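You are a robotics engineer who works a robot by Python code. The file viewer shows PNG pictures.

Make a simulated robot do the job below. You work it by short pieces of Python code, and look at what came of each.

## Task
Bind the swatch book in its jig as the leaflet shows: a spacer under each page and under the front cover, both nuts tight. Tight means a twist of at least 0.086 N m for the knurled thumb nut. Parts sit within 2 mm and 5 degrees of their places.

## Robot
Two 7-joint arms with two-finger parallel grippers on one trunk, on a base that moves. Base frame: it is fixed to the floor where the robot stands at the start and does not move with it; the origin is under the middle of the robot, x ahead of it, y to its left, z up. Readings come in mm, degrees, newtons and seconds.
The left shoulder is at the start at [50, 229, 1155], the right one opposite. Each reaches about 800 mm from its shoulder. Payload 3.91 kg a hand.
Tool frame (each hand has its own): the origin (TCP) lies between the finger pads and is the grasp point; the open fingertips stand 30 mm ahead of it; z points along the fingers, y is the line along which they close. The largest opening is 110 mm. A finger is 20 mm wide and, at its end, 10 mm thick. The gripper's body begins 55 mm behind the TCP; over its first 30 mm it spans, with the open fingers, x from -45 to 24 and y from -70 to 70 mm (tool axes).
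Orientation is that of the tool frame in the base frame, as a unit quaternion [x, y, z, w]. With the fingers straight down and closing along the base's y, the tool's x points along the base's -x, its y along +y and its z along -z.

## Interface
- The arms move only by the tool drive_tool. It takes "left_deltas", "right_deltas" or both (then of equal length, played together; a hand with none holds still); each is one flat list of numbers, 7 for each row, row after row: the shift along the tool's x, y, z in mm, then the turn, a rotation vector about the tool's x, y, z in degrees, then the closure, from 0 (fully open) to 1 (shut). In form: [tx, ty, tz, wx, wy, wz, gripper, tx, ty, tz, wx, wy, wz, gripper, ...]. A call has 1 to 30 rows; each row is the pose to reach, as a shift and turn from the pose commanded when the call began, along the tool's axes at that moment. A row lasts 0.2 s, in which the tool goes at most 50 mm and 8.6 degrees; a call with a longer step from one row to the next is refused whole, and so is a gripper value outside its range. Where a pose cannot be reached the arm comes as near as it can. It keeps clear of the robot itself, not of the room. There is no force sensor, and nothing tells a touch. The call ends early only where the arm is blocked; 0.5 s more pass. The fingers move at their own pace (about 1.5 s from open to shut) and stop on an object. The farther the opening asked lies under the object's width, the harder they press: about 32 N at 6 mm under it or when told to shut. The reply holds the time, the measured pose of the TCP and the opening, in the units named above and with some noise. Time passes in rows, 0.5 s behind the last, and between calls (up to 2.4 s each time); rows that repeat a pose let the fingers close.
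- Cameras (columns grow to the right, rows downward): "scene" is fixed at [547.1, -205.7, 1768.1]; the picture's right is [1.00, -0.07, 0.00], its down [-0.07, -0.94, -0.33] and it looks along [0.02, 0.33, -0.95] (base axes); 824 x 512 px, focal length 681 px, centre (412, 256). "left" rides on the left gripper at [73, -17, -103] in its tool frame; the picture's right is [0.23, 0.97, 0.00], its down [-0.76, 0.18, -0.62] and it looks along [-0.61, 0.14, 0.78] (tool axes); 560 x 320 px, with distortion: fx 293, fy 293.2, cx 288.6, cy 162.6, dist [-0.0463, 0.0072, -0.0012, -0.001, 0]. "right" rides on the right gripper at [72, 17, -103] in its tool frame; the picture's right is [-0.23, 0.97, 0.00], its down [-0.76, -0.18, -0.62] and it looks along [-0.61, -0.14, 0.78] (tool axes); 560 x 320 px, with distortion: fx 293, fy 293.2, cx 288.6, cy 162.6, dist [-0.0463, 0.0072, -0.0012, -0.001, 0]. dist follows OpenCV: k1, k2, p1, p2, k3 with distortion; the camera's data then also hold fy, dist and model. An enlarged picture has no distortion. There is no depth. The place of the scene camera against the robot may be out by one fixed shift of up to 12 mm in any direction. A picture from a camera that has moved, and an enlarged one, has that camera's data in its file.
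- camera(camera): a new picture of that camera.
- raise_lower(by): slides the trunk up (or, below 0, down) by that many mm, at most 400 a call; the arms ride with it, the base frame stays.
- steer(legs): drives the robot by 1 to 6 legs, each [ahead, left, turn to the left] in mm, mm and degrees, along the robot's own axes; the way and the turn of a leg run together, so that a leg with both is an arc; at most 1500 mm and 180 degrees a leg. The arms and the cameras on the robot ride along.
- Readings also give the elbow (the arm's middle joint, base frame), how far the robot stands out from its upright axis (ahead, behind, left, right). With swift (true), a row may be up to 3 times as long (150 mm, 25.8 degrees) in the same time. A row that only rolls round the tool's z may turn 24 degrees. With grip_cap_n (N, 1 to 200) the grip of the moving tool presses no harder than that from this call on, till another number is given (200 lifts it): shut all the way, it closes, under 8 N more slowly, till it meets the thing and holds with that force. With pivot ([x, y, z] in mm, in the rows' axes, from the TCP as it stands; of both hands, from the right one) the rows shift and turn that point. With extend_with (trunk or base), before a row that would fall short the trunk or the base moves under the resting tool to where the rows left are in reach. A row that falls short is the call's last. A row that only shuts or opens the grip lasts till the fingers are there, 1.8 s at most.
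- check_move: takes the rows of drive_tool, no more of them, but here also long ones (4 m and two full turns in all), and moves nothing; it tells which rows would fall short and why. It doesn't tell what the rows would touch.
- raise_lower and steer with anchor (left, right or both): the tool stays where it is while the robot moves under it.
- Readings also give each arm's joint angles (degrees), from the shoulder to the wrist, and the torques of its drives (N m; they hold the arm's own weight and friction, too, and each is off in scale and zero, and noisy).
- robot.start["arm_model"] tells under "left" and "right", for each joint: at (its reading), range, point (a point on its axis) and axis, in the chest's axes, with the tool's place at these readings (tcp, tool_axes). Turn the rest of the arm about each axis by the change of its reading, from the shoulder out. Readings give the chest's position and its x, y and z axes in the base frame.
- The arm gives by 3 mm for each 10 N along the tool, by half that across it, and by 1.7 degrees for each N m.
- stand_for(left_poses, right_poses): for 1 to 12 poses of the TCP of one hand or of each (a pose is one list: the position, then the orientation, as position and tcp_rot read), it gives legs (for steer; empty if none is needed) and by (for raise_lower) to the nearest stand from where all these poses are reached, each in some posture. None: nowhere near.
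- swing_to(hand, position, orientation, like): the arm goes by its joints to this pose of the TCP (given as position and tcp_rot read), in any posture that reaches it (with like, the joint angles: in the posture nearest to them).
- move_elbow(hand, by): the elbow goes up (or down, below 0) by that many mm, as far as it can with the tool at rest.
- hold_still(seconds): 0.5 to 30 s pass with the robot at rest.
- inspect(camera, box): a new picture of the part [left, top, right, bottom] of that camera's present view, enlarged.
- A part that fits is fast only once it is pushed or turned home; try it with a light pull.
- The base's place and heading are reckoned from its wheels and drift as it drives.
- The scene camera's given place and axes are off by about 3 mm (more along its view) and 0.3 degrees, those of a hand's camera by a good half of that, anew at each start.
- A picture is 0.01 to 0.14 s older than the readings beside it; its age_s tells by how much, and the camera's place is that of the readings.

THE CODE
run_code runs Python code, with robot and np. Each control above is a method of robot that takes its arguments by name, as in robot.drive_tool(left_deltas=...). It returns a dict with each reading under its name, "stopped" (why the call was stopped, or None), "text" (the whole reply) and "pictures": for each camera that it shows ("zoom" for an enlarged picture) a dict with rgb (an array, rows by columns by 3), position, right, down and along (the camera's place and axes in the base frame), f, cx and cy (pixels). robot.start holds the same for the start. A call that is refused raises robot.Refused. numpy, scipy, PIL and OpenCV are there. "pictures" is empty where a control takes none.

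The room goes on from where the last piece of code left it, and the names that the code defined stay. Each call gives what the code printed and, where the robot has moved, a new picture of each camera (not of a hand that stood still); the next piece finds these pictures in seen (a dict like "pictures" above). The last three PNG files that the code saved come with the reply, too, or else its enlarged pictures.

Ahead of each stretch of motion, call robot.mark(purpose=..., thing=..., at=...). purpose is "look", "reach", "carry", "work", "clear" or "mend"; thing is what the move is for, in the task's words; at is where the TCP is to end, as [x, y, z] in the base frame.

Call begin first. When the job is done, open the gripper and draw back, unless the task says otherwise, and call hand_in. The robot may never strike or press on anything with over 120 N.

Request:
begin()

```text
The code runs in /workdir/runs/start0.
time_s: 0.0
left_position: [398.3, 244.8, 1060.3]
left_tcp_rot: [-0.001, 1.0, 0.0, 0.0]
left_finger_gap: 109.8
left_joint angles: [92.5, 57.7, -74.5, 115.2, -81.0, 105.3, -121.0]
left_joint torques: [10.66, -0.35, 6.12, -0.92, 0.04, -0.03, 0.0]
left_elbow: [231.8, 481.2, 1168.8]
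right_position: [504.5, -230.7, 1050.0]
right_tcp_rot: [0.0, 1.0, -0.001, 0.0]
right_finger_gap: 110.0
right_joint angles: [87.3, 42.2, -70.7, 89.1, -92.3, 107.5, -133.7]
right_joint torques: [14.08, -0.35, 8.63, 0.78, -0.04, 0.04, 0.08]
right_elbow: [292.9, -421.9, 1150.8]
trunk travel left (down, up): [-375.0, 128.0]
robot x, y, heading: [0.1, -1.5, -0.0]
stands out: [553.0, 295.0, 547.0, 494.0]
chest position: [-0.6, 0.4, 1155.9]
chest axes: [[1.0, 0.0, 0.0], [0.0, 1.0, 0.0], [0.0, 0.0, 1.0]]
at 0 s; pictures: scene, right, left
```

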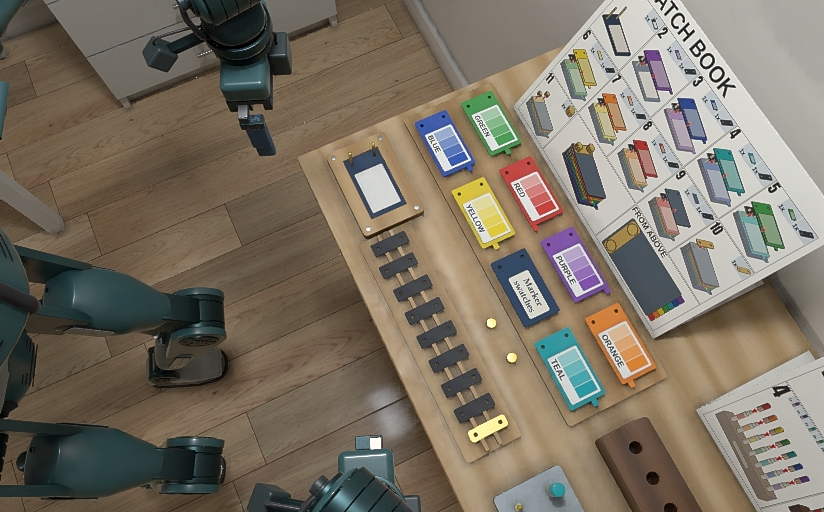

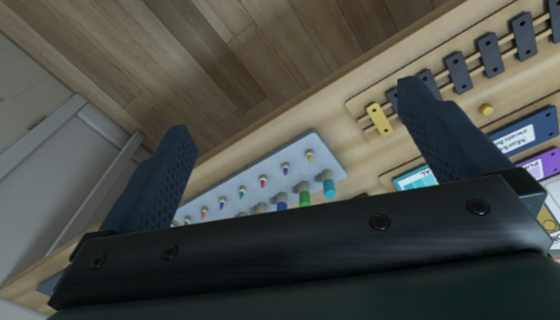

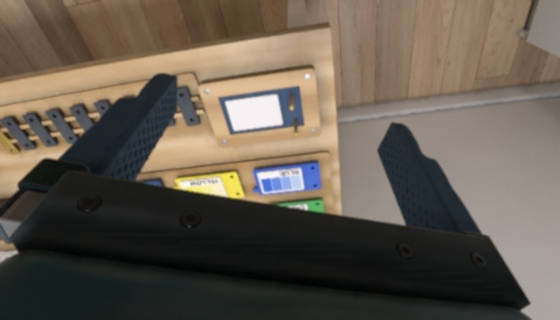

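```python
from PIL import Image
import cv2
print(robot.start.keys())
print({k:v for k,v in robot.start['pictures']['scene'].items() if k!='rgb'})
print({k:v for k,v in robot.start['pictures']['left'].items() if k!='rgb'})
def zoom(cam, box, name):
    r=robot.inspect(camera=cam, box=box)
    p=r['pictures']['zoom']
    Image.fromarray(p['rgb']).save(name)
    print(name,p['rgb'].shape,{k:v for k,v in p.items() if k!='rgb'})
    return p
z1=zoom('scene',[500,0,824,340],'a.png')
z2=zoom('scene',[310,120,450,250],'b.png')
z3=zoom('scene',[340,220,560,470],'c.png')
```

```text
dict_keys(['stopped', 'text', 'time_s', 'left_position', 'left_tcp_rot', 'left_finger_gap', 'left_joint angles', 'left_joint torques', 'left_elbow', 'right_position', 'right_tcp_rot', 'right_finger_gap', 'right_joint angles', 'right_joint torques', 'right_elbow', 'trunk travel left (down, up)', 'robot x, y, heading', 'stands out', 'chest position', 'chest axes', 'pictures', 'arm_model'])
{'position': array([ 547.1, -205.7, 1768.1]), 'right': array([ 0.9976, -0.0694,  0.    ]), 'down': array([-0.0656, -0.9428, -0.3268]), 'along': array([ 0.0227,  0.326 , -0.9451]), 'f': 681.4, 'cx': 412.0, 'cy': 256.0, 'age_s': 0.046}
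{'position': array([ 324.1,  226.9, 1163.9]), 'right': array([-2.273e-01,  9.738e-01, -2.000e-04]), 'down': array([0.7614, 0.1778, 0.6234]), 'along': array([ 0.6071,  0.1416, -0.7818]), 'f': 293.0, 'cx': 288.6, 'cy': 162.6, 'fy': 293.2, 'dist': array([-0.0463,  0.0072, -0.0012, -0.001 ,  0.    ]), 'model': 'radial', 'age_s': 0.021}
a.png (512, 824, 3) {'position': array([ 547.1, -205.7, 1768.1]), 'right': array([ 0.9976, -0.0694,  0.    ]), 'down': array([-0.0656, -0.9428, -0.3268]), 'along': array([ 0.0227,  0.326 , -0.9451]), 'f': 1026.2, 'cx': 203.6, 'cy': 385.5, 'age_s': 0.046}
b.png (512, 824, 3) {'position': array([ 547.1, -205.7, 1768.1]), 'right': array([ 0.9976, -0.0694,  0.    ]), 'down': array([-0.0656, -0.9428, -0.3268]), 'along': array([ 0.0227,  0.326 , -0.9451]), 'f': 2683.9, 'cx': 538.0, 'cy': 535.6, 'age_s': 0.046}
c.png (512, 824, 3) {'position': array([ 547.1, -205.7, 1768.1]), 'right': array([ 0.9976, -0.0694,  0.    ]), 'down': array([-0.0656, -0.9428, -0.3268]), 'along': array([ 0.0227,  0.326 , -0.9451]), 'f': 1395.6, 'cx': 334.2, 'cy': 73.7, 'age_s': 0.046}
at 0 s; pictures: a.png, b.png, c.png
```

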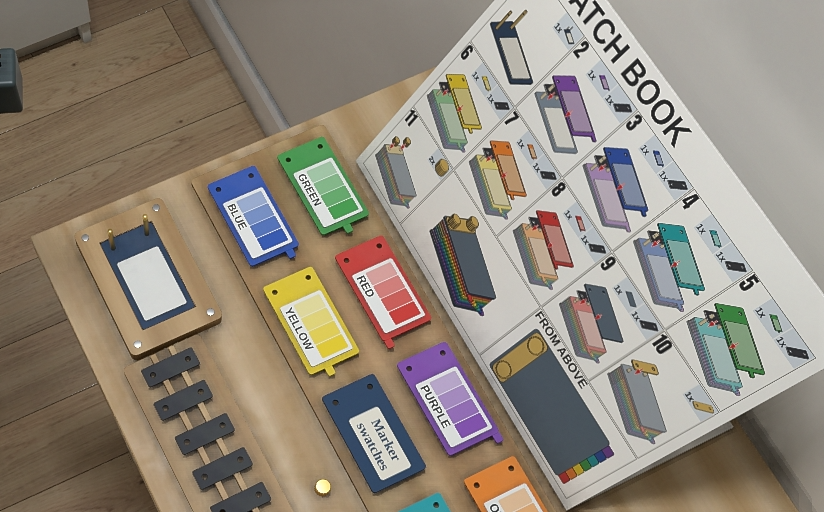

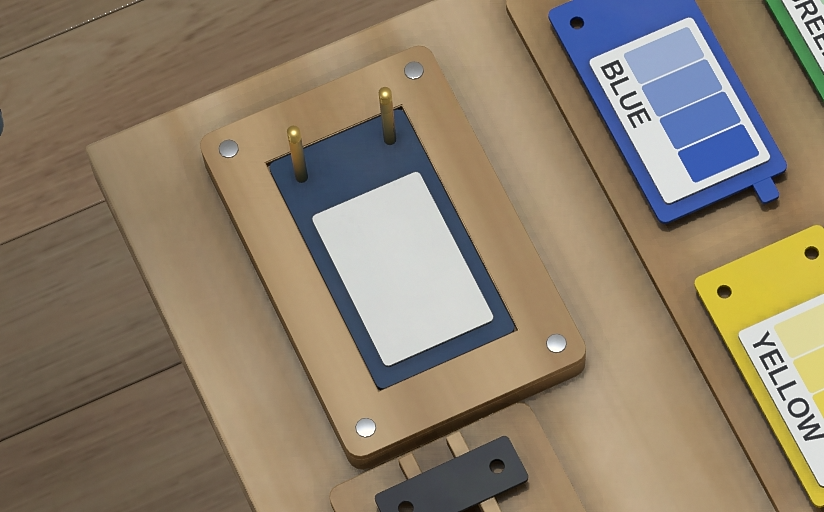

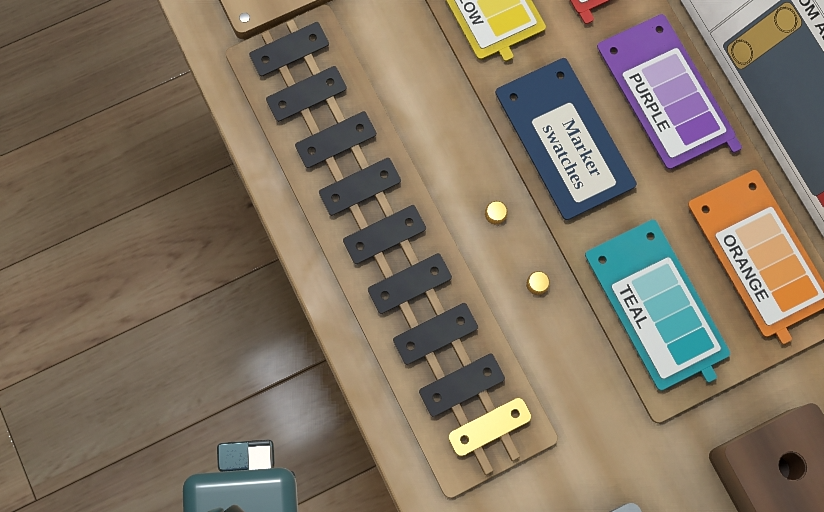

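```python
def zoomrot(box,name,ang=None):
    r=robot.inspect(camera='scene', box=box)
    p=r['pictures']['zoom']
    im=Image.fromarray(p['rgb'])
    if ang: im=im.rotate(ang,expand=True,resample=Image.BICUBIC)
    im.save(name)
    return p
zoomrot([580,0,720,110],'a.png',55)
zoomrot([650,80,824,270],'b.png',55)
zoomrot([510,40,660,210],'c.png',55);
```

```text
at 0 s; pictures: a.png, b.png, c.png
```

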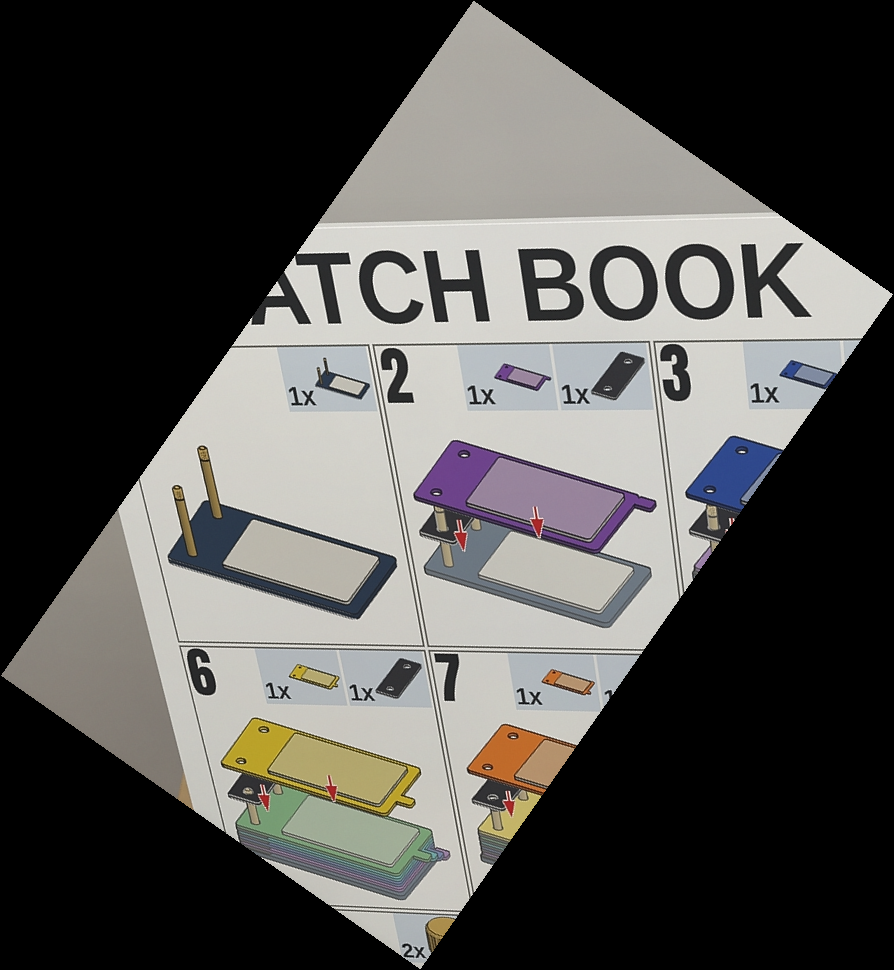

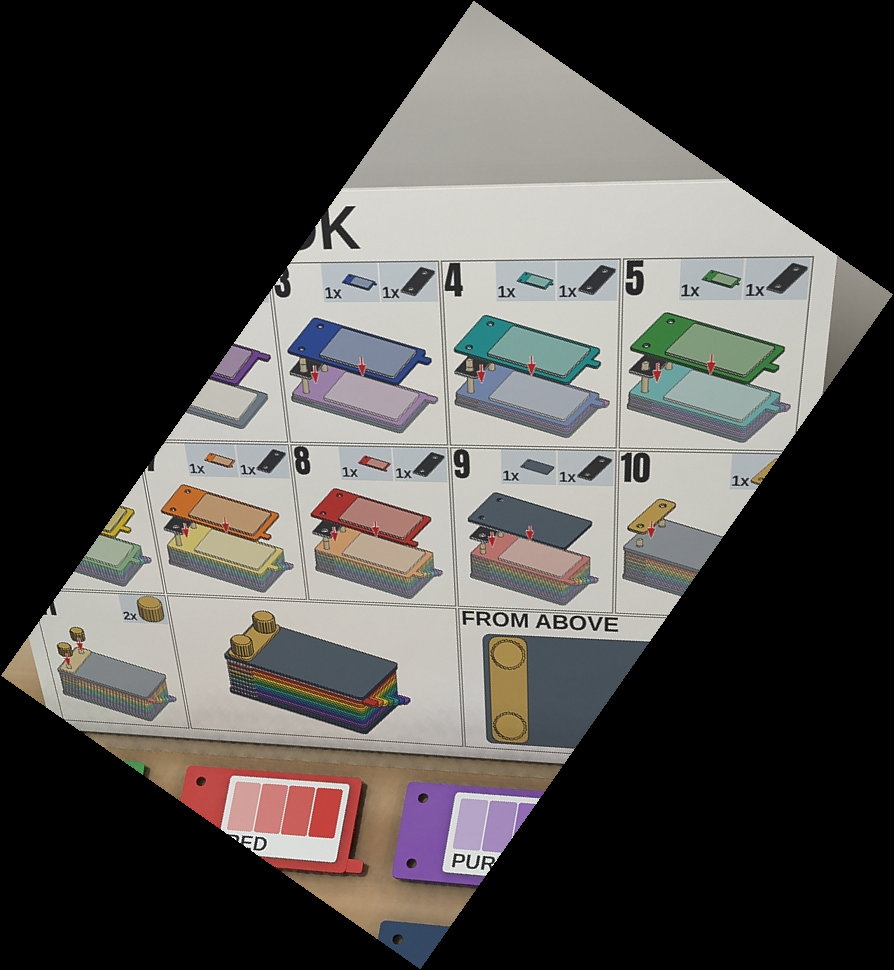

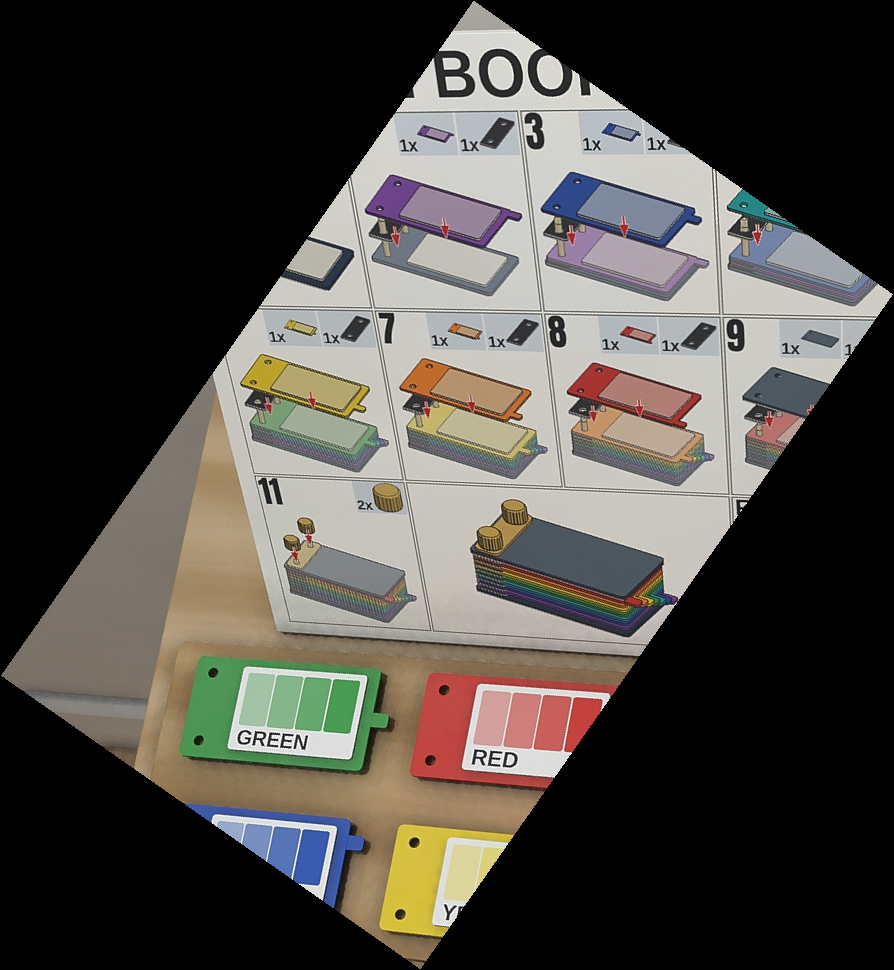

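```python
zoomrot([595,200,735,335],'a.png',55)
zoomrot([605,125,725,245],'b.png',55)
zoomrot([515,75,625,215],'c.png',55);
```

```text
at 0 s; pictures: a.png, b.png, c.png
```

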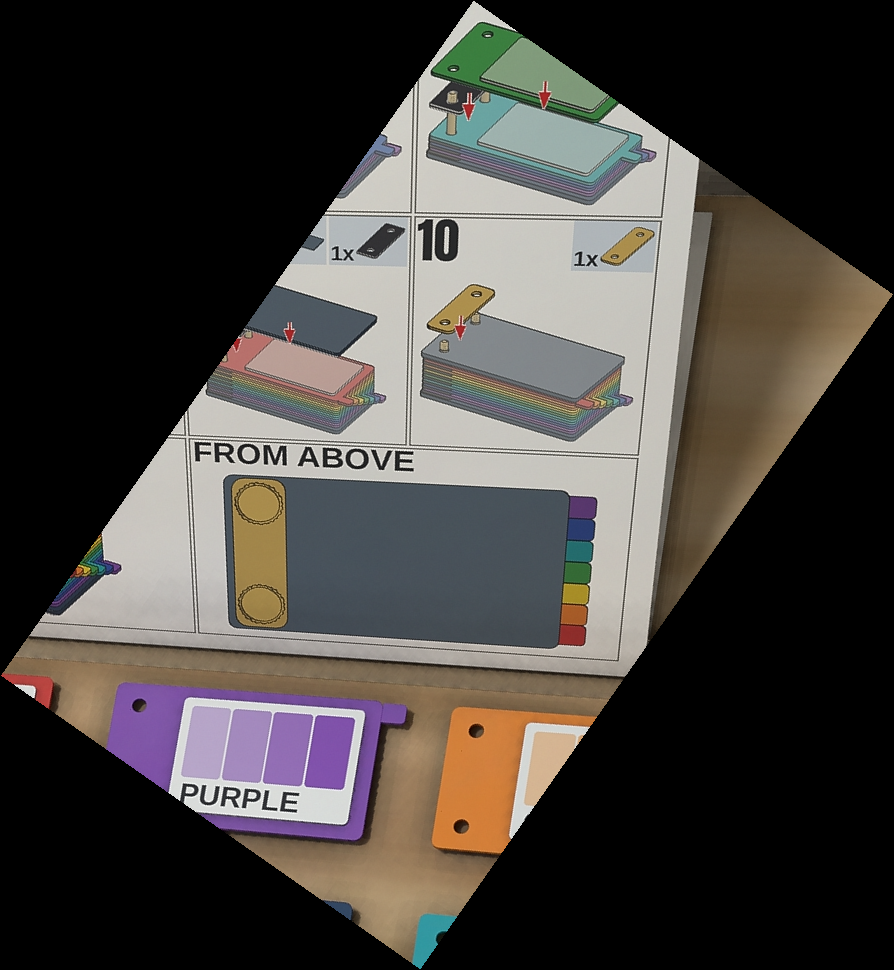

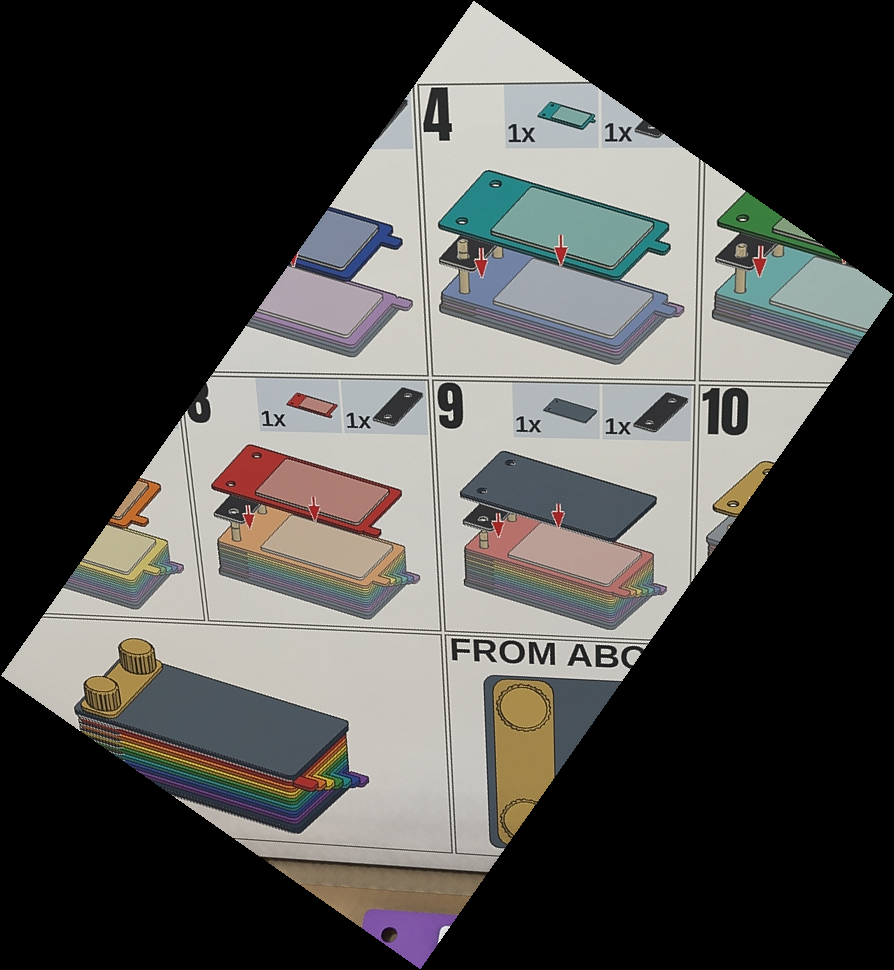

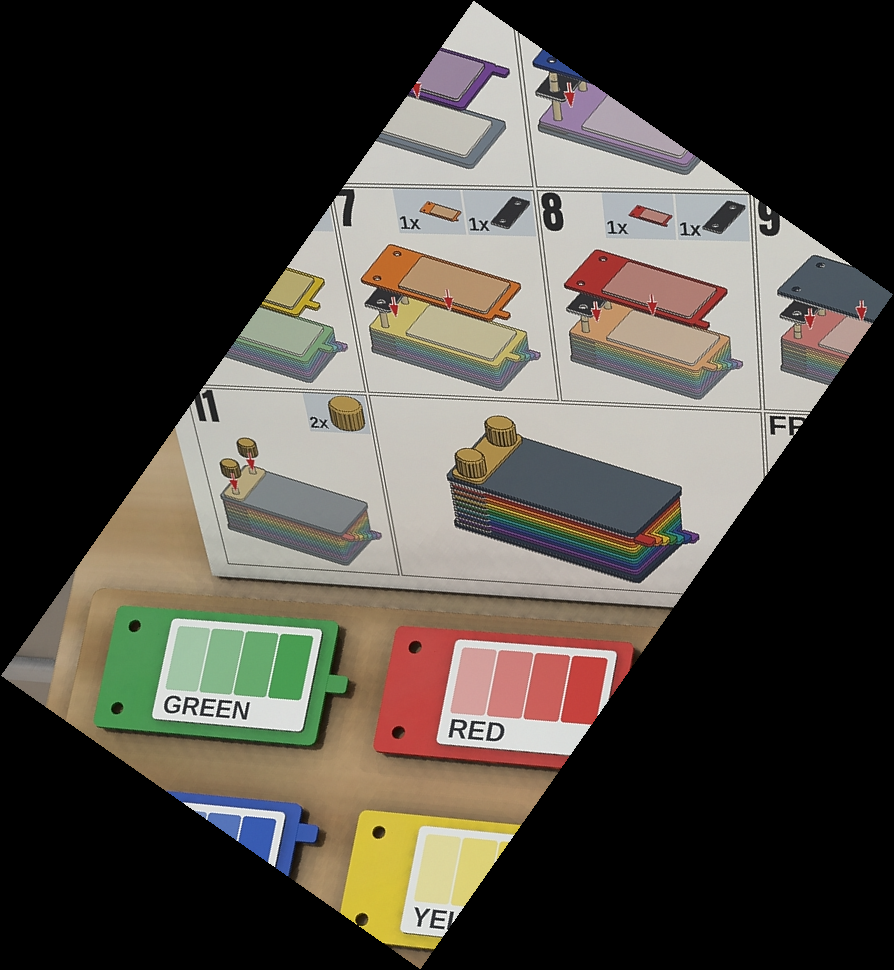

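```python
zl=zoom('left',[190,55,350,165],'a.png')
zs=zoom('scene',[325,130,410,190],'b.png')
zr=zoom('right',[350,0,560,150],'c.png')
print(robot.start['arm_model'])
```

```text
a.png (318, 560, 3) {'position': array([ 324.1,  226.9, 1163.9]), 'right': array([-2.273e-01,  9.738e-01, -2.000e-04]), 'down': array([0.7614, 0.1778, 0.6234]), 'along': array([ 0.6071,  0.1416, -0.7818]), 'f': 841.0, 'cx': 333.8, 'cy': 311.2, 'age_s': 0.021}
b.png (512, 824, 3) {'position': array([ 547.1, -205.7, 1768.1]), 'right': array([ 0.9976, -0.0694,  0.    ]), 'down': array([-0.0656, -0.9428, -0.3268]), 'along': array([ 0.0227,  0.326 , -0.9451]), 'f': 5815.0, 'cx': 791.7, 'cy': 1075.2, 'age_s': 0.046}
c.png (318, 560, 3) {'position': array([ 432.1, -213.6, 1154.3]), 'right': array([ 2.282e-01,  9.736e-01, -4.000e-04]), 'down': array([ 0.7627, -0.1784,  0.6217]), 'along': array([ 0.6052, -0.1421, -0.7833]), 'f': 591.5, 'cx': -53.2, 'cy': 343.5, 'age_s': 0.044}
{'left': {'at': [92.51, 57.67, -74.45, 115.23, -81.02, 105.33, -121.0], 'range': [[-66.0, 170.0], [-23.0, 147.0], [-147.0, 147.0], [2.0, 144.0], [-164.0, 164.0], [-115.0, 115.0], [-172.0, 172.0]], 'point': [[50.0, 164.6, 0.0], [50.0, 229.0, 0.0], [99.7, 307.6, 2.2], [231.6, 480.6, 13.3], [295.9, 412.2, 41.7], [397.4, 243.7, 95.7], [397.4, 243.7, 40.7]], 'axis': [[0.0, -1.0, 0.0], [-0.0437, 0.0, 0.999], [-0.5342, -0.845, -0.0234], [0.2684, -0.1433, -0.9526], [-0.4975, 0.8262, -0.2644], [0.8567, 0.5158, -0.0002], [0.0001, 0.0002, 1.0]], 'slides': [False, False, False, False, False, False, False], 'tcp': [397.4, 243.6, -94.3], 'tool_axes': [[-1.0, -0.0009, 0.0001], [-0.0009, 1.0, -0.0002], [-0.0001, -0.0002, -1.0]]}, 'right': {'at': [87.34, 42.17, -70.65, 89.12, -92.34, 107.51, -133.75], 'range': [[-66.0, 170.0], [-23.0, 147.0], [-147.0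, 147.0], [2.0, 144.0], [-164.0, 164.0], [-115.0, 115.0], [-172.0, 172.0]], 'point': [[50.0, -164.6, 0.0], [50.0, -229.0, 0.0], [118.9, -291.4, -3.2], [292.5, -423.1, -4.6], [370.4, -370.6, 23.5], [504.9, -230.1, 84.9], [504.9, -230.1, 29.9]], 'axis': [[0.0, -1.0, 0.0], [-0.0464, 0.0, -0.9989], [0.7403, -0.6714, -0.0344], [-0.1784, -0.2456, 0.9528], [0.6594, 0.6889, 0.301], [-0.7224, 0.6915, 0.0001], [0.0, 0.0001, -1.0]], 'slides': [False, False, False, False, False, False, False], 'tcp': [504.9, -230.1, -105.1], 'tool_axes': [[-1.0, 0.0, 0.0], [0.0, 1.0, 0.0001], [0.0, 0.0001, -1.0]]}}
at 0 s; pictures: a.png, b.png, c.png
```

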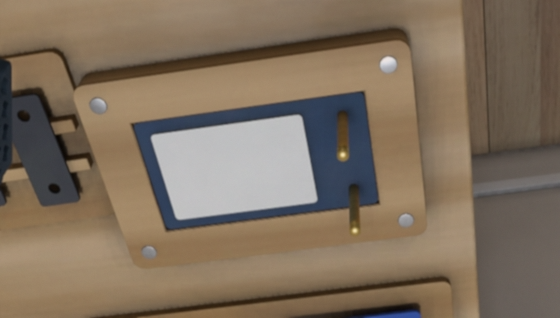

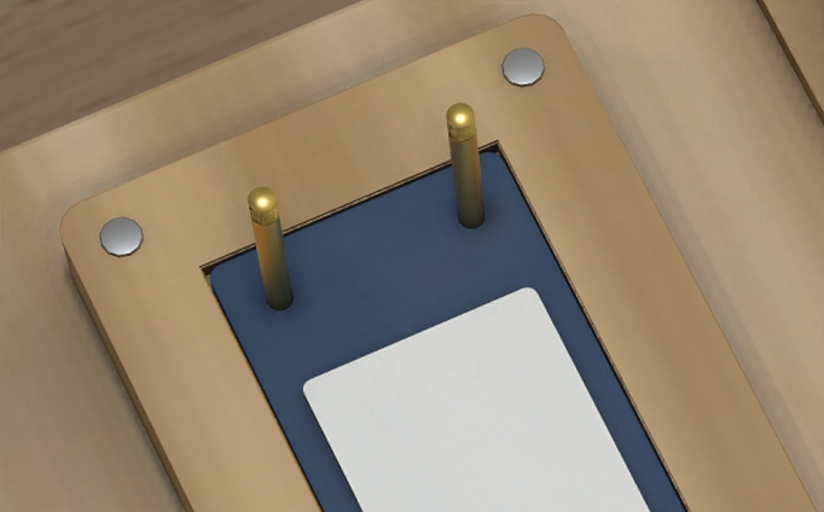

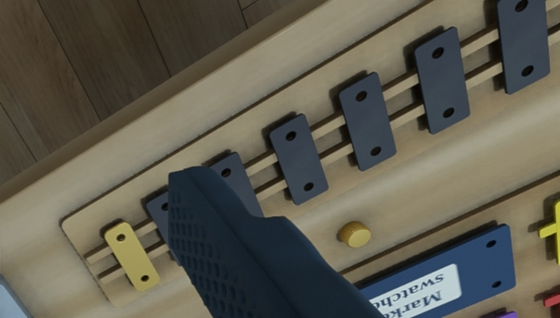

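```python
from scipy.spatial.transform import Rotation as Rot
from scipy.optimize import least_squares
np.set_printoptions(precision=2,suppress=True,linewidth=150)
def ray(p,u,v):
    if 'dist' in p and p.get('dist') is not None:
        K=np.array([[p['f'],0,p['cx']],[0,p.get('fy',p['f']),p['cy']],[0,0,1]])
        x,y=cv2.undistortPoints(np.array([[[u,v]]],float),K,np.array(p['dist']))[0,0]
    else:
        x=(u-p['cx'])/p['f']; y=(v-p['cy'])/p['f']
    d=x*np.array(p['right'])+y*np.array(p['down'])+np.array(p['along'])
    return np.array(p['position'],float), d/np.linalg.norm(d)
def onz(p,u,v,z):
    o,d=ray(p,u,v); return o+d*(z-o[2])/d[2]
def proj(p,X):
    X=np.atleast_2d(X)-p['position']
    c=np.stack([X@p['right'],X@p['down'],X@p['along']],1)
    x=c[:,0]/c[:,2]; y=c[:,1]/c[:,2]
    if 'dist' in p and p.get('dist') is not None:
        k1,k2,p1,p2,k3=p['dist']; r2=x*x+y*y; g=1+k1*r2+k2*r2**2+k3*r2**3
        x,y=x*g+2*p1*x*y+p2*(r2+2*x*x), y*g+p1*(r2+2*y*y)+2*p2*x*y
        return np.stack([p['f']*x+p['cx'],p.get('fy',p['f'])*y+p['cy']],1)
    return np.stack([p['f']*x+p['cx'],p['f']*y+p['cy']],1)
def tri(obs):
    A=np.zeros((3,3));b=np.zeros(3);rs=[ray(*o) for o in obs]
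    for o,d in rs:
        M=np.eye(3)-np.outer(d,d);A+=M;b+=M@o
    X=np.linalg.solve(A,b)
    return X,[round(float(np.linalg.norm(np.cross(X-o,d))),2) for o,d in rs]
for n,a,b in [('screwA',(388,64),(229,148.5)),('screwB',(405.5,220.5),(413.5,70.5)),('screwC',(149,252),(556,343)),('screwD',(98,105),(365.5,427.5)),
 ('tip1',(343,156),(293.5,132)),('tip2',(355,230),(385.5,93)),('base1',(342,116),(301,177)),('base2',(353,189),(390,140)),
 ('c1',(365,92),(265,162)),('c2',(380,203),(403,105)),('c3',(166,230),(518,330)),('c4',(131,123),(379,390)),
 ('sp0a',(23,115),(405,507)),('sp0b',(54.5,188),(497,466))]:
    print(n,*tri([(zl,*a),(z2,*b)]))
for n,a,b in [('brassa',(121,237),(464.5,440)),('brassb',(145,278),(515,413.5)),('nut',(355,236),(539,282)),('s5a',(291,135),(384,295)),('s5b',(308,186),(434.5,271)),('s4a',(362,96),(359,245)),('s4b',(375,151),(408,222)),('s3a',(438,53),(334,197)),('s3b',(448,112),(384,174))]:
    print(n,*tri([(zr,*a),(z3,*b)]))
```

```text
screwA [457.52 284.36 823.39] [4.75, 4.75]
screwB [532.05 314.57 820.32] [5.0, 5.0]
screwC [579.49 194.8  819.65] [4.62, 4.62]
screwD [504.87 165.37 821.5 ] [4.12, 4.12]
tip1 [485.59 271.37 858.17] [4.59, 4.59]
tip2 [521.1  285.99 855.58] [5.24, 5.24]
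base1 [485.28 270.95 822.03] [4.44, 4.44]
base2 [520.97 285.19 820.12] [4.64, 4.64]
c1 [471.58 277.81 823.32] [4.42, 4.42]
c2 [526.76 300.48 818.4 ] [5.21, 5.21]
c3 [565.3  201.61 818.64] [4.69, 4.69]
c4 [510.65 180.23 820.9 ] [4.36, 4.36]
sp0a [517.94 133.05 820.16] [4.12, 4.12]
sp0b [553.58 147.33 818.46] [4.21, 4.21]
brassa [ 640.   -141.53  805.23] [3.23, 3.23]
brassb [ 675.69 -126.85  805.56] [3.41, 3.41]
nut [684.65 -18.75 813.18] [24.3, 24.3]
s5a [595.37 -39.57 801.74] [3.13, 3.13]
s5b [631.78 -25.2  801.62] [3.02, 3.02]
s4a [580.99  -2.92 801.49] [3.11, 3.11]
s4b [616.7   10.79 802.16] [3.24, 3.24]
s3a [566.11  33.15 801.25] [3.12, 3.12]
s3b [602.61  47.89 800.4 ] [2.74, 2.74]
at 0 s; pictures: none, as the robot has not moved
```

```python
L=[((388,64),(229,148.5)),((405.5,220.5),(413.5,70.5)),((149,252),(556,343)),((98,105),(365.5,427.5)),((343,156),(293.5,132)),((355,230),(385.5,93)),((342,116),(301,177)),((353,189),(390,140)),((23,115),(405,507)),((54.5,188),(497,466))]
Rr=[((121,237),(464.5,440)),((145,278),(515,413.5)),((291,135),(384,295)),((308,186),(434.5,271)),((362,96),(359,245)),((375,151),(408,222)),((438,53),(334,197)),((448,112),(384,174))]
def sh(p,d): 
    q=dict(p); q['position']=p['position']+d; return q
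def res(d):
    r=[];zz=[]
    for k,(a,b) in enumerate(L):
        X,e=tri([(zl,*a),(sh(z2,d),*b)]); 
        o1,d1=ray(zl,*a);o2,d2=ray(sh(z2,d),*b);n=np.cross(d1,d2);r.append((o1-o2)@n/np.linalg.norm(n))
        if k>=8: zz.append(X[2])
    z2_=[]
    for k,(a,b) in enumerate(Rr):
        X,e=tri([(zr,*a),(sh(z3,d),*b)]); 
        o1,d1=ray(zr,*a);o2,d2=ray(sh(z3,d),*b);n=np.cross(d1,d2);r.append((o1-o2)@n/np.linalg.norm(n))
        if k>=2: z2_.append(X[2])
    r.append((np.mean(zz)-np.mean(z2_))*1.0)
    return np.r_[r,d*0.15]
s=least_squares(res,np.zeros(3),diff_step=None); print(s.x,s.fun)
d0=s.x
for a,b in L: print(tri([(zl,*a),(sh(z2,d0),*b)]))
for a,b in Rr: print(tri([(zr,*a),(sh(z3,d0),*b)]))
S=sh(robot.start['pictures']['scene'],d0)
for n,u,v,z in [('tcorner',298,157,795),('tedge',465,511,795),('tleft',560,48,795),('cabfoot',125,106,0),('cabfoot2',335,25,0),('kneeL',226,320,500),('kneeL',226,320,600),('kneeR',226,465,500),('footL',229,365,30),('wall',465,88,0),('wall2',400,0,0),('leg',60,232,0)]:
    print(n,onz(S,u,v,z))
zoom('scene',[0,0,412,256],'a.png');zoom('scene',[0,256,412,512],'b.png');
```

```text
[-0.7  -6.87 -9.66] [-0.71  0.01 -0.42 -0.84  0.06 -0.68  0.04  0.25 -1.12 -0.57  0.44  0.08 -0.13  0.2  -0.54 -0.62 -1.04 -0.06 -1.87 -0.11 -1.03 -1.45]
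(array([458.99, 282.73, 811.43]), [0.36, 0.36])
(array([533.4 , 311.94, 812.42]), [0.01, 0.01])
(array([581.28, 190.89, 812.27]), [0.21, 0.21])
(array([506.73, 161.26, 812.02]), [0.42, 0.42])
(array([487.2 , 268.86, 848.69]), [0.03, 0.03])
(array([522.57, 283.14, 847.69]), [0.34, 0.34])
(array([486.92, 268.65, 811.53]), [0.02, 0.02])
(array([522.55, 282.56, 811.35]), [0.13, 0.13])
(array([519.81, 128.47, 811.37]), [0.56, 0.56])
(array([555.48, 142.95, 810.52]), [0.28, 0.28])
(array([ 636.92, -146.17,  811.65]), [0.22, 0.22])
(array([ 671.97, -131.75,  811.99]), [0.04, 0.04])
(array([591.87, -47.55, 812.76]), [0.06, 0.06])
(array([627.64, -33.19, 811.64]), [0.1, 0.1])
(array([577.63, -12.28, 813.53]), [0.27, 0.27])
(array([612.67,   1.53, 813.03]), [0.31, 0.31])
(array([563.04,  22.45, 813.95]), [0.52, 0.52])
(array([598.78,  37.33, 811.96]), [0.03, 0.03])
tcorner [401.85 296.82 795.  ]
tedge [ 614.76 -241.66  795.  ]
tleft [842.04 469.79 795.  ]
cabfoot [-225.    920.79    0.  ]
cabfoot2 [ 403.51 1164.69    0.  ]
kneeL [216.54 118.08 500.  ]
kneeL [242.75  91.81 600.  ]
kneeR [ 221.67 -145.44  500.  ]
footL [103.25 123.32  30.  ]
wall [783.29 912.33   0.  ]
wall2 [ 610.07 1244.58    0.  ]
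leg [-377.16  531.53    0.  ]
a.png (512, 824, 3) {'position': array([ 547.1, -205.7, 1768.1]), 'right': array([ 1.  , -0.07,  0.  ]), 'down': array([-0.07, -0.94, -0.33]), 'along': array([ 0.02,  0.33, -0.95]), 'f': 1362.9, 'cx': 824.0, 'cy': 512.0, 'age_s': 0.046}
b.png (512, 824, 3) {'position': array([ 547.1, -205.7, 1768.1]), 'right': array([ 1.  , -0.07,  0.  ]), 'down': array([-0.07, -0.94, -0.33]), 'along': array([ 0.02,  0.33, -0.95]), 'f': 1362.9, 'cx': 824.0, 'cy': 0.0, 'age_s': 0.046}
at 0 s; pictures: a.png, b.png
```

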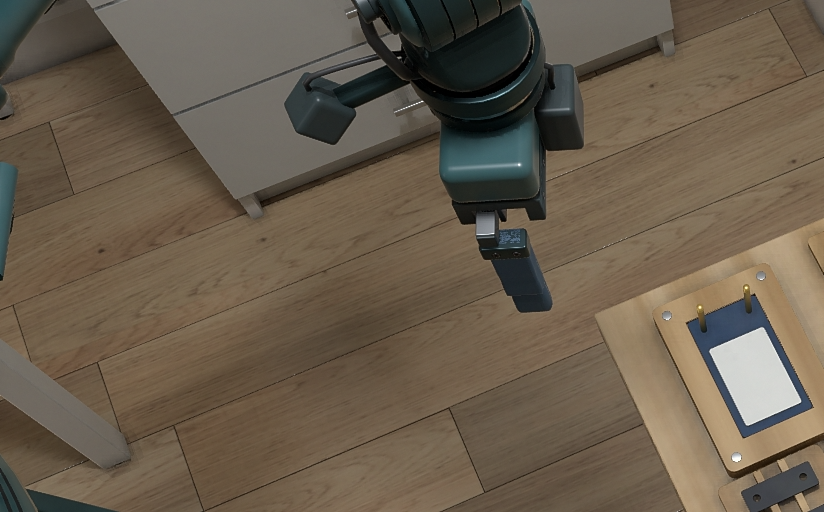

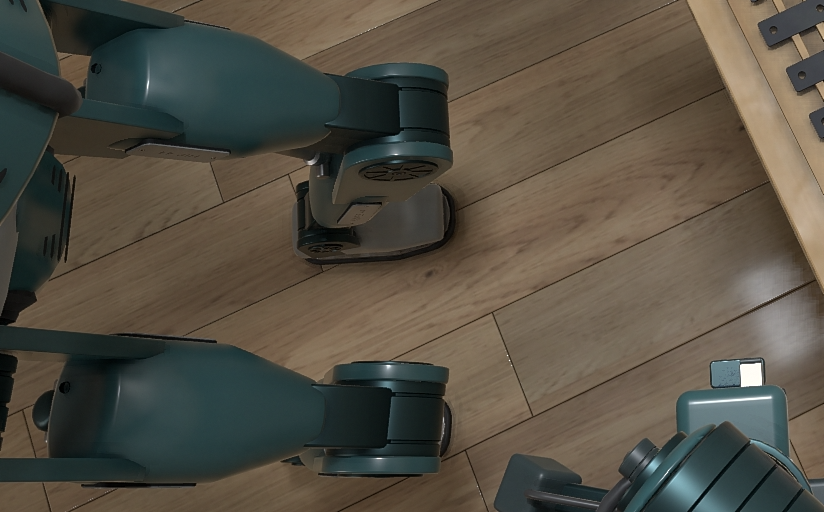

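```python
TH=np.radians(21.6)
EA=np.array([np.cos(TH),np.sin(TH),0]); EL=np.array([-np.sin(TH),np.cos(TH),0]); EZ=np.array([0,0,1.])
def T2B(a,l,z): return a*EA+l*EL+z*EZ
def B2T(X): X=np.asarray(X); return np.stack([X@EA,X@EL,X[...,2]],-1)
def rect(p,a0,a1,l0,l1,z,s):
    # picture: up = ahead, right = -left
    H=int((a1-a0)*s);W=int((l1-l0)*s)
    aa,ll=np.meshgrid(a1-(np.arange(H)+0.5)/s,l1-(np.arange(W)+0.5)/s,indexing='ij')
    X=aa[...,None]*EA+ll[...,None]*EL+z*EZ
    uv=proj(p,X.reshape(-1,3)).reshape(H,W,2).astype(np.float32)-0.5
    return cv2.remap(p['rgb'],uv[...,0],uv[...,1],cv2.INTER_CUBIC)
def zq(cam,box): return robot.inspect(camera=cam, box=[int(b) for b in box])['pictures']['zoom']
tiles=[]
acc=None
for bx in range(290,700,120):
    for by in range(70,480,75):
        tiles.append(sh(zq('scene',[bx,by,bx+145,by+90]),d0))
def mosaic(tiles,a0,a1,l0,l1,z,s):
    num=0;den=0
    for p in tiles:
        im=rect(p,a0,a1,l0,l1,z,s).astype(np.float32)
        q=dict(p);m=np.zeros(p['rgb'].shape[:2],np.float32);m[4:-4,4:-4]=1;q['rgb']=m
        w=np.clip(rect(q,a0,a1,l0,l1,z,s),0,1)[...,None]
        num=num+im*w;den=den+w
    return np.clip(num/np.maximum(den,1e-3),0,255).astype(np.uint8)
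M=mosaic(tiles,470,830,-420,140,812,3)
Image.fromarray(M).save('a.png')
```

```text
Traceback (most recent call last):
  File "code7", line 17, in <module>
    tiles.append(sh(zq('scene',[bx,by,bx+145,by+90]),d0))
                    ~~^^^^^^^^^^^^^^^^^^^^^^^^^^^^^^
  File "code7", line 12, in zq
    def zq(cam,box): return robot.inspect(camera=cam, box=[int(b) for b in box])['pictures']['zoom']
                            ~~~~~~~~~~~~~^^^^^^^^^^^^^^^^^^^^^^^^^^^^^^^^^^^^^^^
Refused: 535 is not a number from 0 to 512
at 0 s; pictures: 018_zoom.png, 019_zoom.png, 020_zoom.png
```

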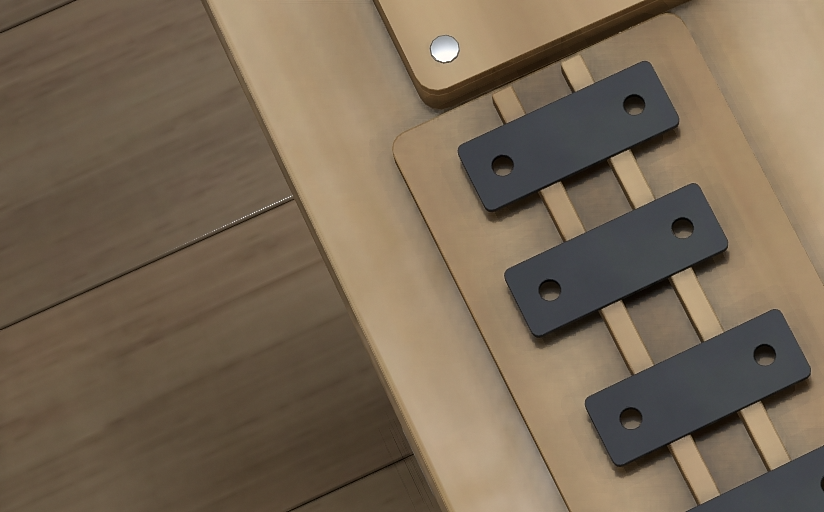

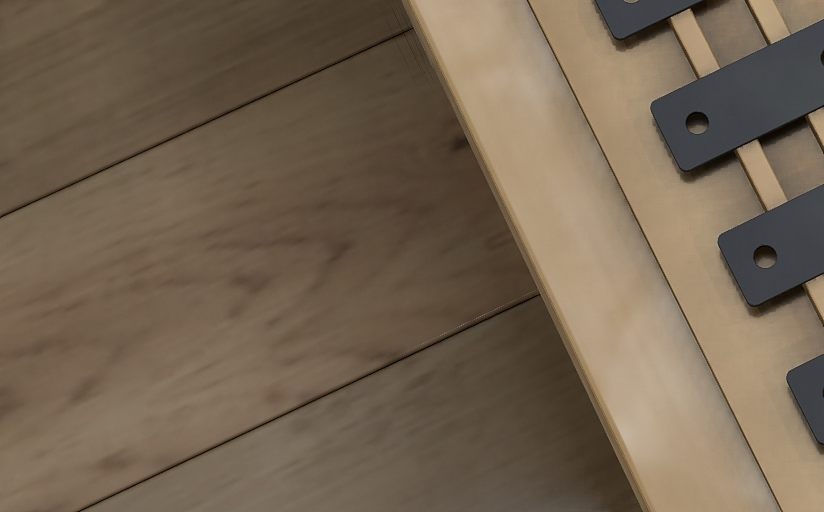

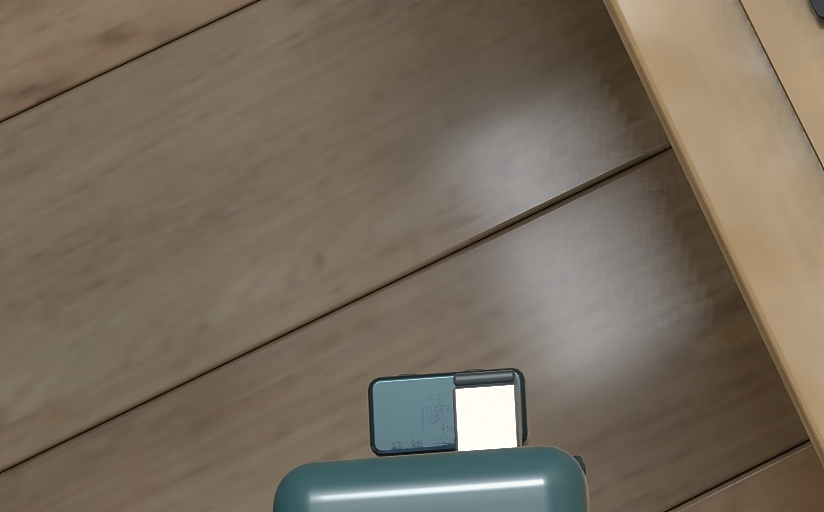

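```python
tiles=[]
for bx in range(290,640,120):
    for by in range(60,420,70):
        tiles.append(sh(zq('scene',[bx,by,bx+145,by+90]),d0))
tiles.append(sh(zq('scene',[560,330,705,420]),d0))
def mosaic(tiles,a0,a1,l0,l1,z,s):
    num=0;den=0
    for p in tiles:
        im=rect(p,a0,a1,l0,l1,z,s).astype(np.float32)
        q=dict(p);m=np.zeros(p['rgb'].shape[:2],np.float32);m[4:-4,4:-4]=1;q['rgb']=m
        w=np.clip(rect(q,a0,a1,l0,l1,z,s),0,1)[...,None]
        num=num+im*w;den=den+w
    return np.clip(num/np.maximum(den,1e-3),0,255).astype(np.uint8)
M=mosaic(tiles,470,830,-420,140,812,3)
Image.fromarray(M).save('a.png')
```

```text
at 0 s; pictures: a.png
```

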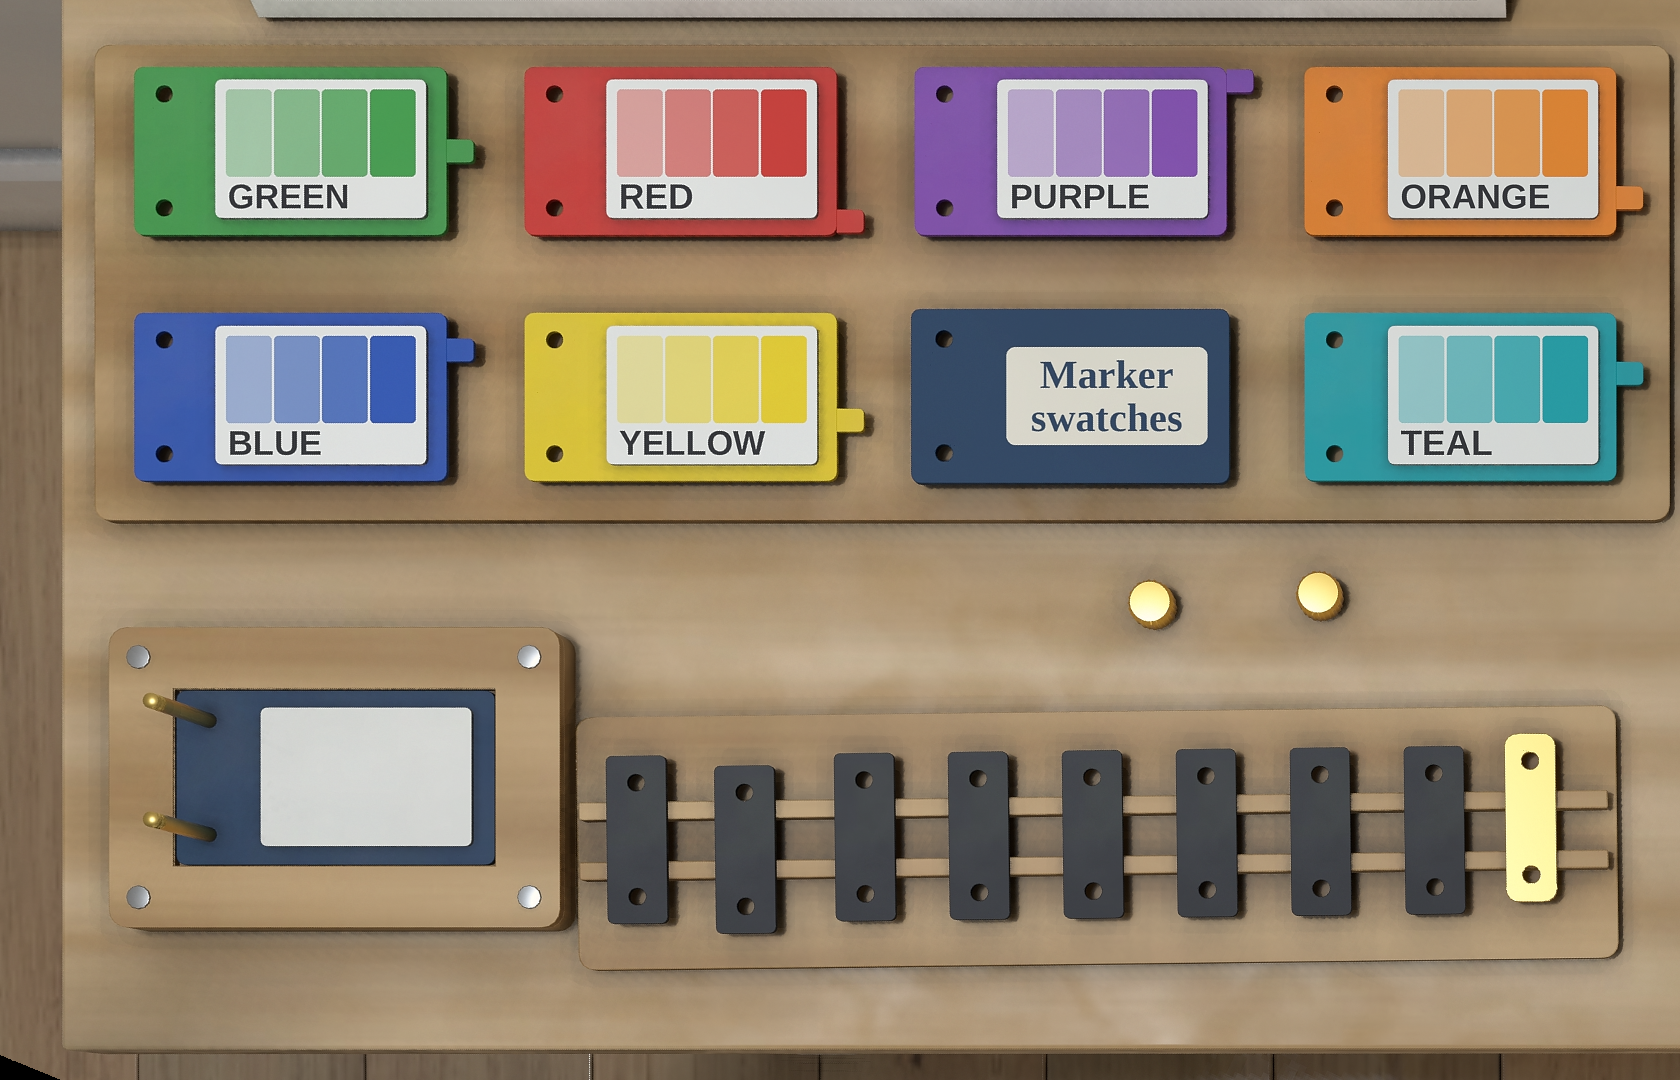

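```python
for i in range(4):
    r=robot.camera(camera='right');p=r['pictures']['right']
    print(r.get('time_s'),r.get('right_position'),r.get('right_tcp_rot'),p['position'],p['right'].tolist(),p['along'].tolist())
print(r['text'])
# leaflet right edge
o,d=ray(S,654,337);print(B2T(o+d*(801-o[2])/d[2]))
o,d=ray(S,823,243);oT=B2T(o);dT=B2T(d)
for l in (-362,-365): print(oT+dT*(l-oT[1])/dT[1])
zoom('right',[90,100,230,240],'a.png');zoom('right',[380,60,540,200],'b.png');zoom('scene',[215,90,305,165],'c.png');
```

```text
None None None [ 432.1 -213.6 1154.3] [0.2282, 0.9736, -0.0004] [0.6052, -0.1421, -0.7833]
None None None [ 432.1 -213.6 1154.3] [0.2282, 0.9736, -0.0004] [0.6052, -0.1421, -0.7833]
None None None [ 432.1 -213.6 1154.3] [0.2282, 0.9736, -0.0004] [0.6052, -0.1421, -0.7833]
None None None [ 432.1 -213.6 1154.3] [0.2282, 0.9736, -0.0004] [0.6052, -0.1421, -0.7833]
taken
[ 831.6  -359.79  801.  ]
[ 933.71 -362.   1075.67]
[ 892.61 -365.   1131.35]
a.png (318, 560, 3) {'position': array([ 432.1, -213.6, 1154.3]), 'right': array([ 0.23,  0.97, -0.  ]), 'down': array([ 0.76, -0.18,  0.62]), 'along': array([ 0.61, -0.14, -0.78]), 'f': 651.8, 'cx': 571.0, 'cy': 141.5, 'age_s': 0.044}
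b.png (318, 560, 3) {'position': array([ 432.1, -213.6, 1154.3]), 'right': array([ 0.23,  0.97, -0.  ]), 'down': array([ 0.76, -0.18,  0.62]), 'along': array([ 0.61, -0.14, -0.78]), 'f': 642.1, 'cx': -105.6, 'cy': 232.6, 'age_s': 0.044}
c.png (512, 824, 3) {'position': array([ 547.1, -205.7, 1768.1]), 'right': array([ 1.  , -0.07,  0.  ]), 'down': array([-0.07, -0.94, -0.33]), 'along': array([ 0.02,  0.33, -0.95]), 'f': 4652.0, 'cx': 1449.7, 'cy': 1133.2, 'age_s': 0.046}
at 0 s; pictures: a.png, b.png, c.png
```

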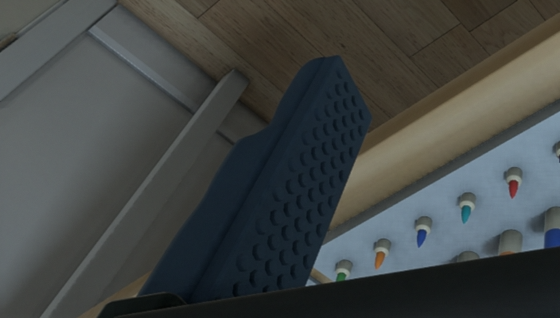

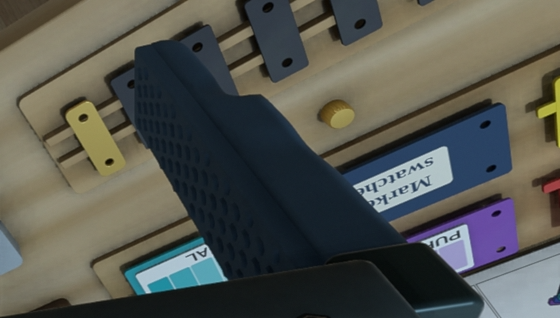

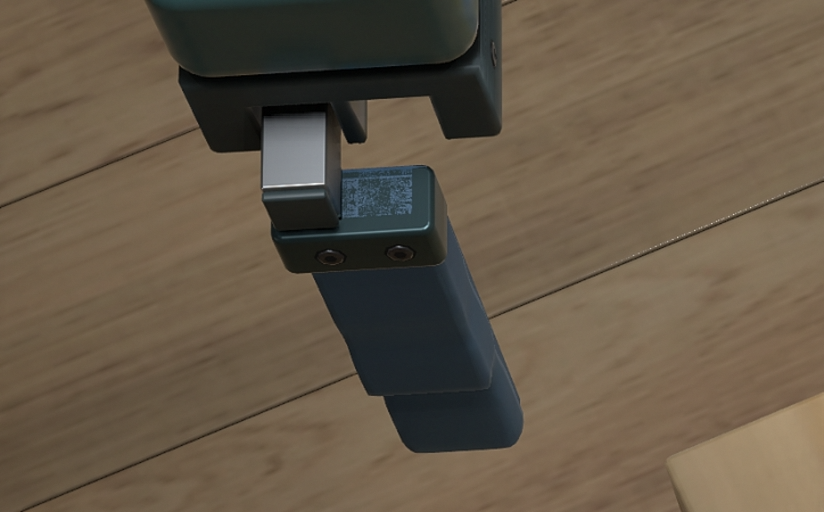

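```python
A1=sh(z1,d0)
o,d=ray(A1,357,162);bl=B2T(o+d*(801-o[2])/d[2]);print(bl)
o,d=ray(A1,500,2);oT=B2T(o);dT=B2T(d);X=oT+dT*(bl[1]-oT[1])/dT[1];print(X,np.degrees(np.arctan2(X[0]-bl[0],X[2]-bl[2])))
AM=robot.start['arm_model']
def fk(hand,q):
    m=AM[hand];R=np.eye(3);t=np.zeros(3);pts=[]
    for i in range(7):
        p=np.array(m['point'][i]);a=np.array(m['axis'][i]);a=a/np.linalg.norm(a)
        pts.append(R@p+t)
        Ri=Rot.from_rotvec(a*np.radians(q[i]-m['at'][i])).as_matrix()
        t=R@(p-Ri@p)+t;R=R@Ri
    return R@np.array(m['tcp'])+t,R@np.array(m['tool_axes']).T,pts
def ik(hand,P,Rm,q0,w=0.02):
    m=AM[hand];lo,hi=np.array(m['range']).T
    def f(q):
        p,R,_=fk(hand,q);return np.r_[p-P,Rot.from_matrix(R@Rm.T).as_rotvec()*300,(q-q0)*w]
    s=least_squares(f,np.clip(q0,lo+1,hi-1),bounds=(lo,hi));return s.x,np.linalg.norm(s.fun[:6])
Rl=np.array([[0,1,0],[1,0,0],[0,0,-1.]]).T  # tool x = left, y = ahead
A_,L_=220,80
for n,(a,l) in dict(post=(571,70),page=(571,40),green=(780,55),orange=(780,-335),teal=(698,-335),brass=(557,-370),sp0=(550,-72)).items():
    q,e=ik('right',np.array([a-A_,l-L_,840-1155]),Rl,np.array(AM['right']['at']))
    print(n,q,round(e,2),fk('right',q)[2][3])
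```

```text
[829.46  56.82 801.  ]
[946.48  56.82 991.05] 31.622727357848735
post [  47.66   15.22  -69.29  107.59 -128.07  106.72  -11.12] 0.02 [ 279.52 -292.32 -199.53]
page [  47.3    20.78  -68.52  111.43 -126.61  105.88  -12.37] 0.02 [ 272.86 -321.56 -195.62]
green [  69.77    4.14  -76.24   53.2  -113.31   87.28  -42.84] 0.01 [ 343.1  -231.96 -102.89]
orange [  68.07   46.26  -73.21   56.14 -102.81   82.18  -81.47] 0.01 [ 263.84 -439.72  -79.83]
teal [  63.33   62.79  -75.23   83.08 -100.82   79.52  -70.28] 0.01 [ 194.39 -495.83  -66.78]
brass [ 66.65  88.94 -90.19 109.89 -98.85  68.1  -67.34] 0.01 [  73.66 -538.58  -10.26]
sp0 [  47.02   44.43  -68.93  125.24 -120.47   97.58  -16.96] 0.02 [ 226.45 -432.66 -154.56]
at 0 s; pictures: none, as the robot has not moved
```

```python
robot.mark(purpose='reach',thing='spacer',at=T2B(724,-171,1050).tolist())
r=robot.steer(legs=[[206,101,21.6]])
print(r['text'])
last=r
```

```text
time_s: 2.0
left_position: [457.9, 508.2, 1060.0]
left_tcp_rot: [-0.187, 0.982, 0.0, 0.0]
left_finger_gap: 109.8
left_joint angles: [92.5, 57.7, -74.5, 115.2, -81.0, 105.3, -121.0]
left_joint torques: [10.87, -1.11, 6.34, -1.09, 0.01, -0.07, -0.02]
left_elbow: [217.8, 668.0, 1168.6]
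right_position: [732.8, 107.6, 1050.6]
right_tcp_rot: [-0.187, 0.982, -0.001, 0.0]
right_finger_gap: 110.0
right_joint angles: [87.3, 42.2, -70.6, 89.1, -92.3, 107.5, -133.7]
right_joint torques: [13.78, 0.0, 8.6, 0.62, -0.09, 0.06, 0.04]
right_elbow: [608.3, -149.2, 1151.7]
trunk travel left (down, up): [-375.0, 128.0]
robot x, y, heading: [180.4, 137.7, 21.5]
stands out: [553.0, 295.0, 547.0, 494.0]
chest position: [178.9, 135.1, 1155.9]
chest axes: [[0.93, 0.3676, -0.0003], [-0.3676, 0.93, -0.0002], [0.0002, 0.0003, 1.0]]
at 2 s; pictures: scene, right, left
```

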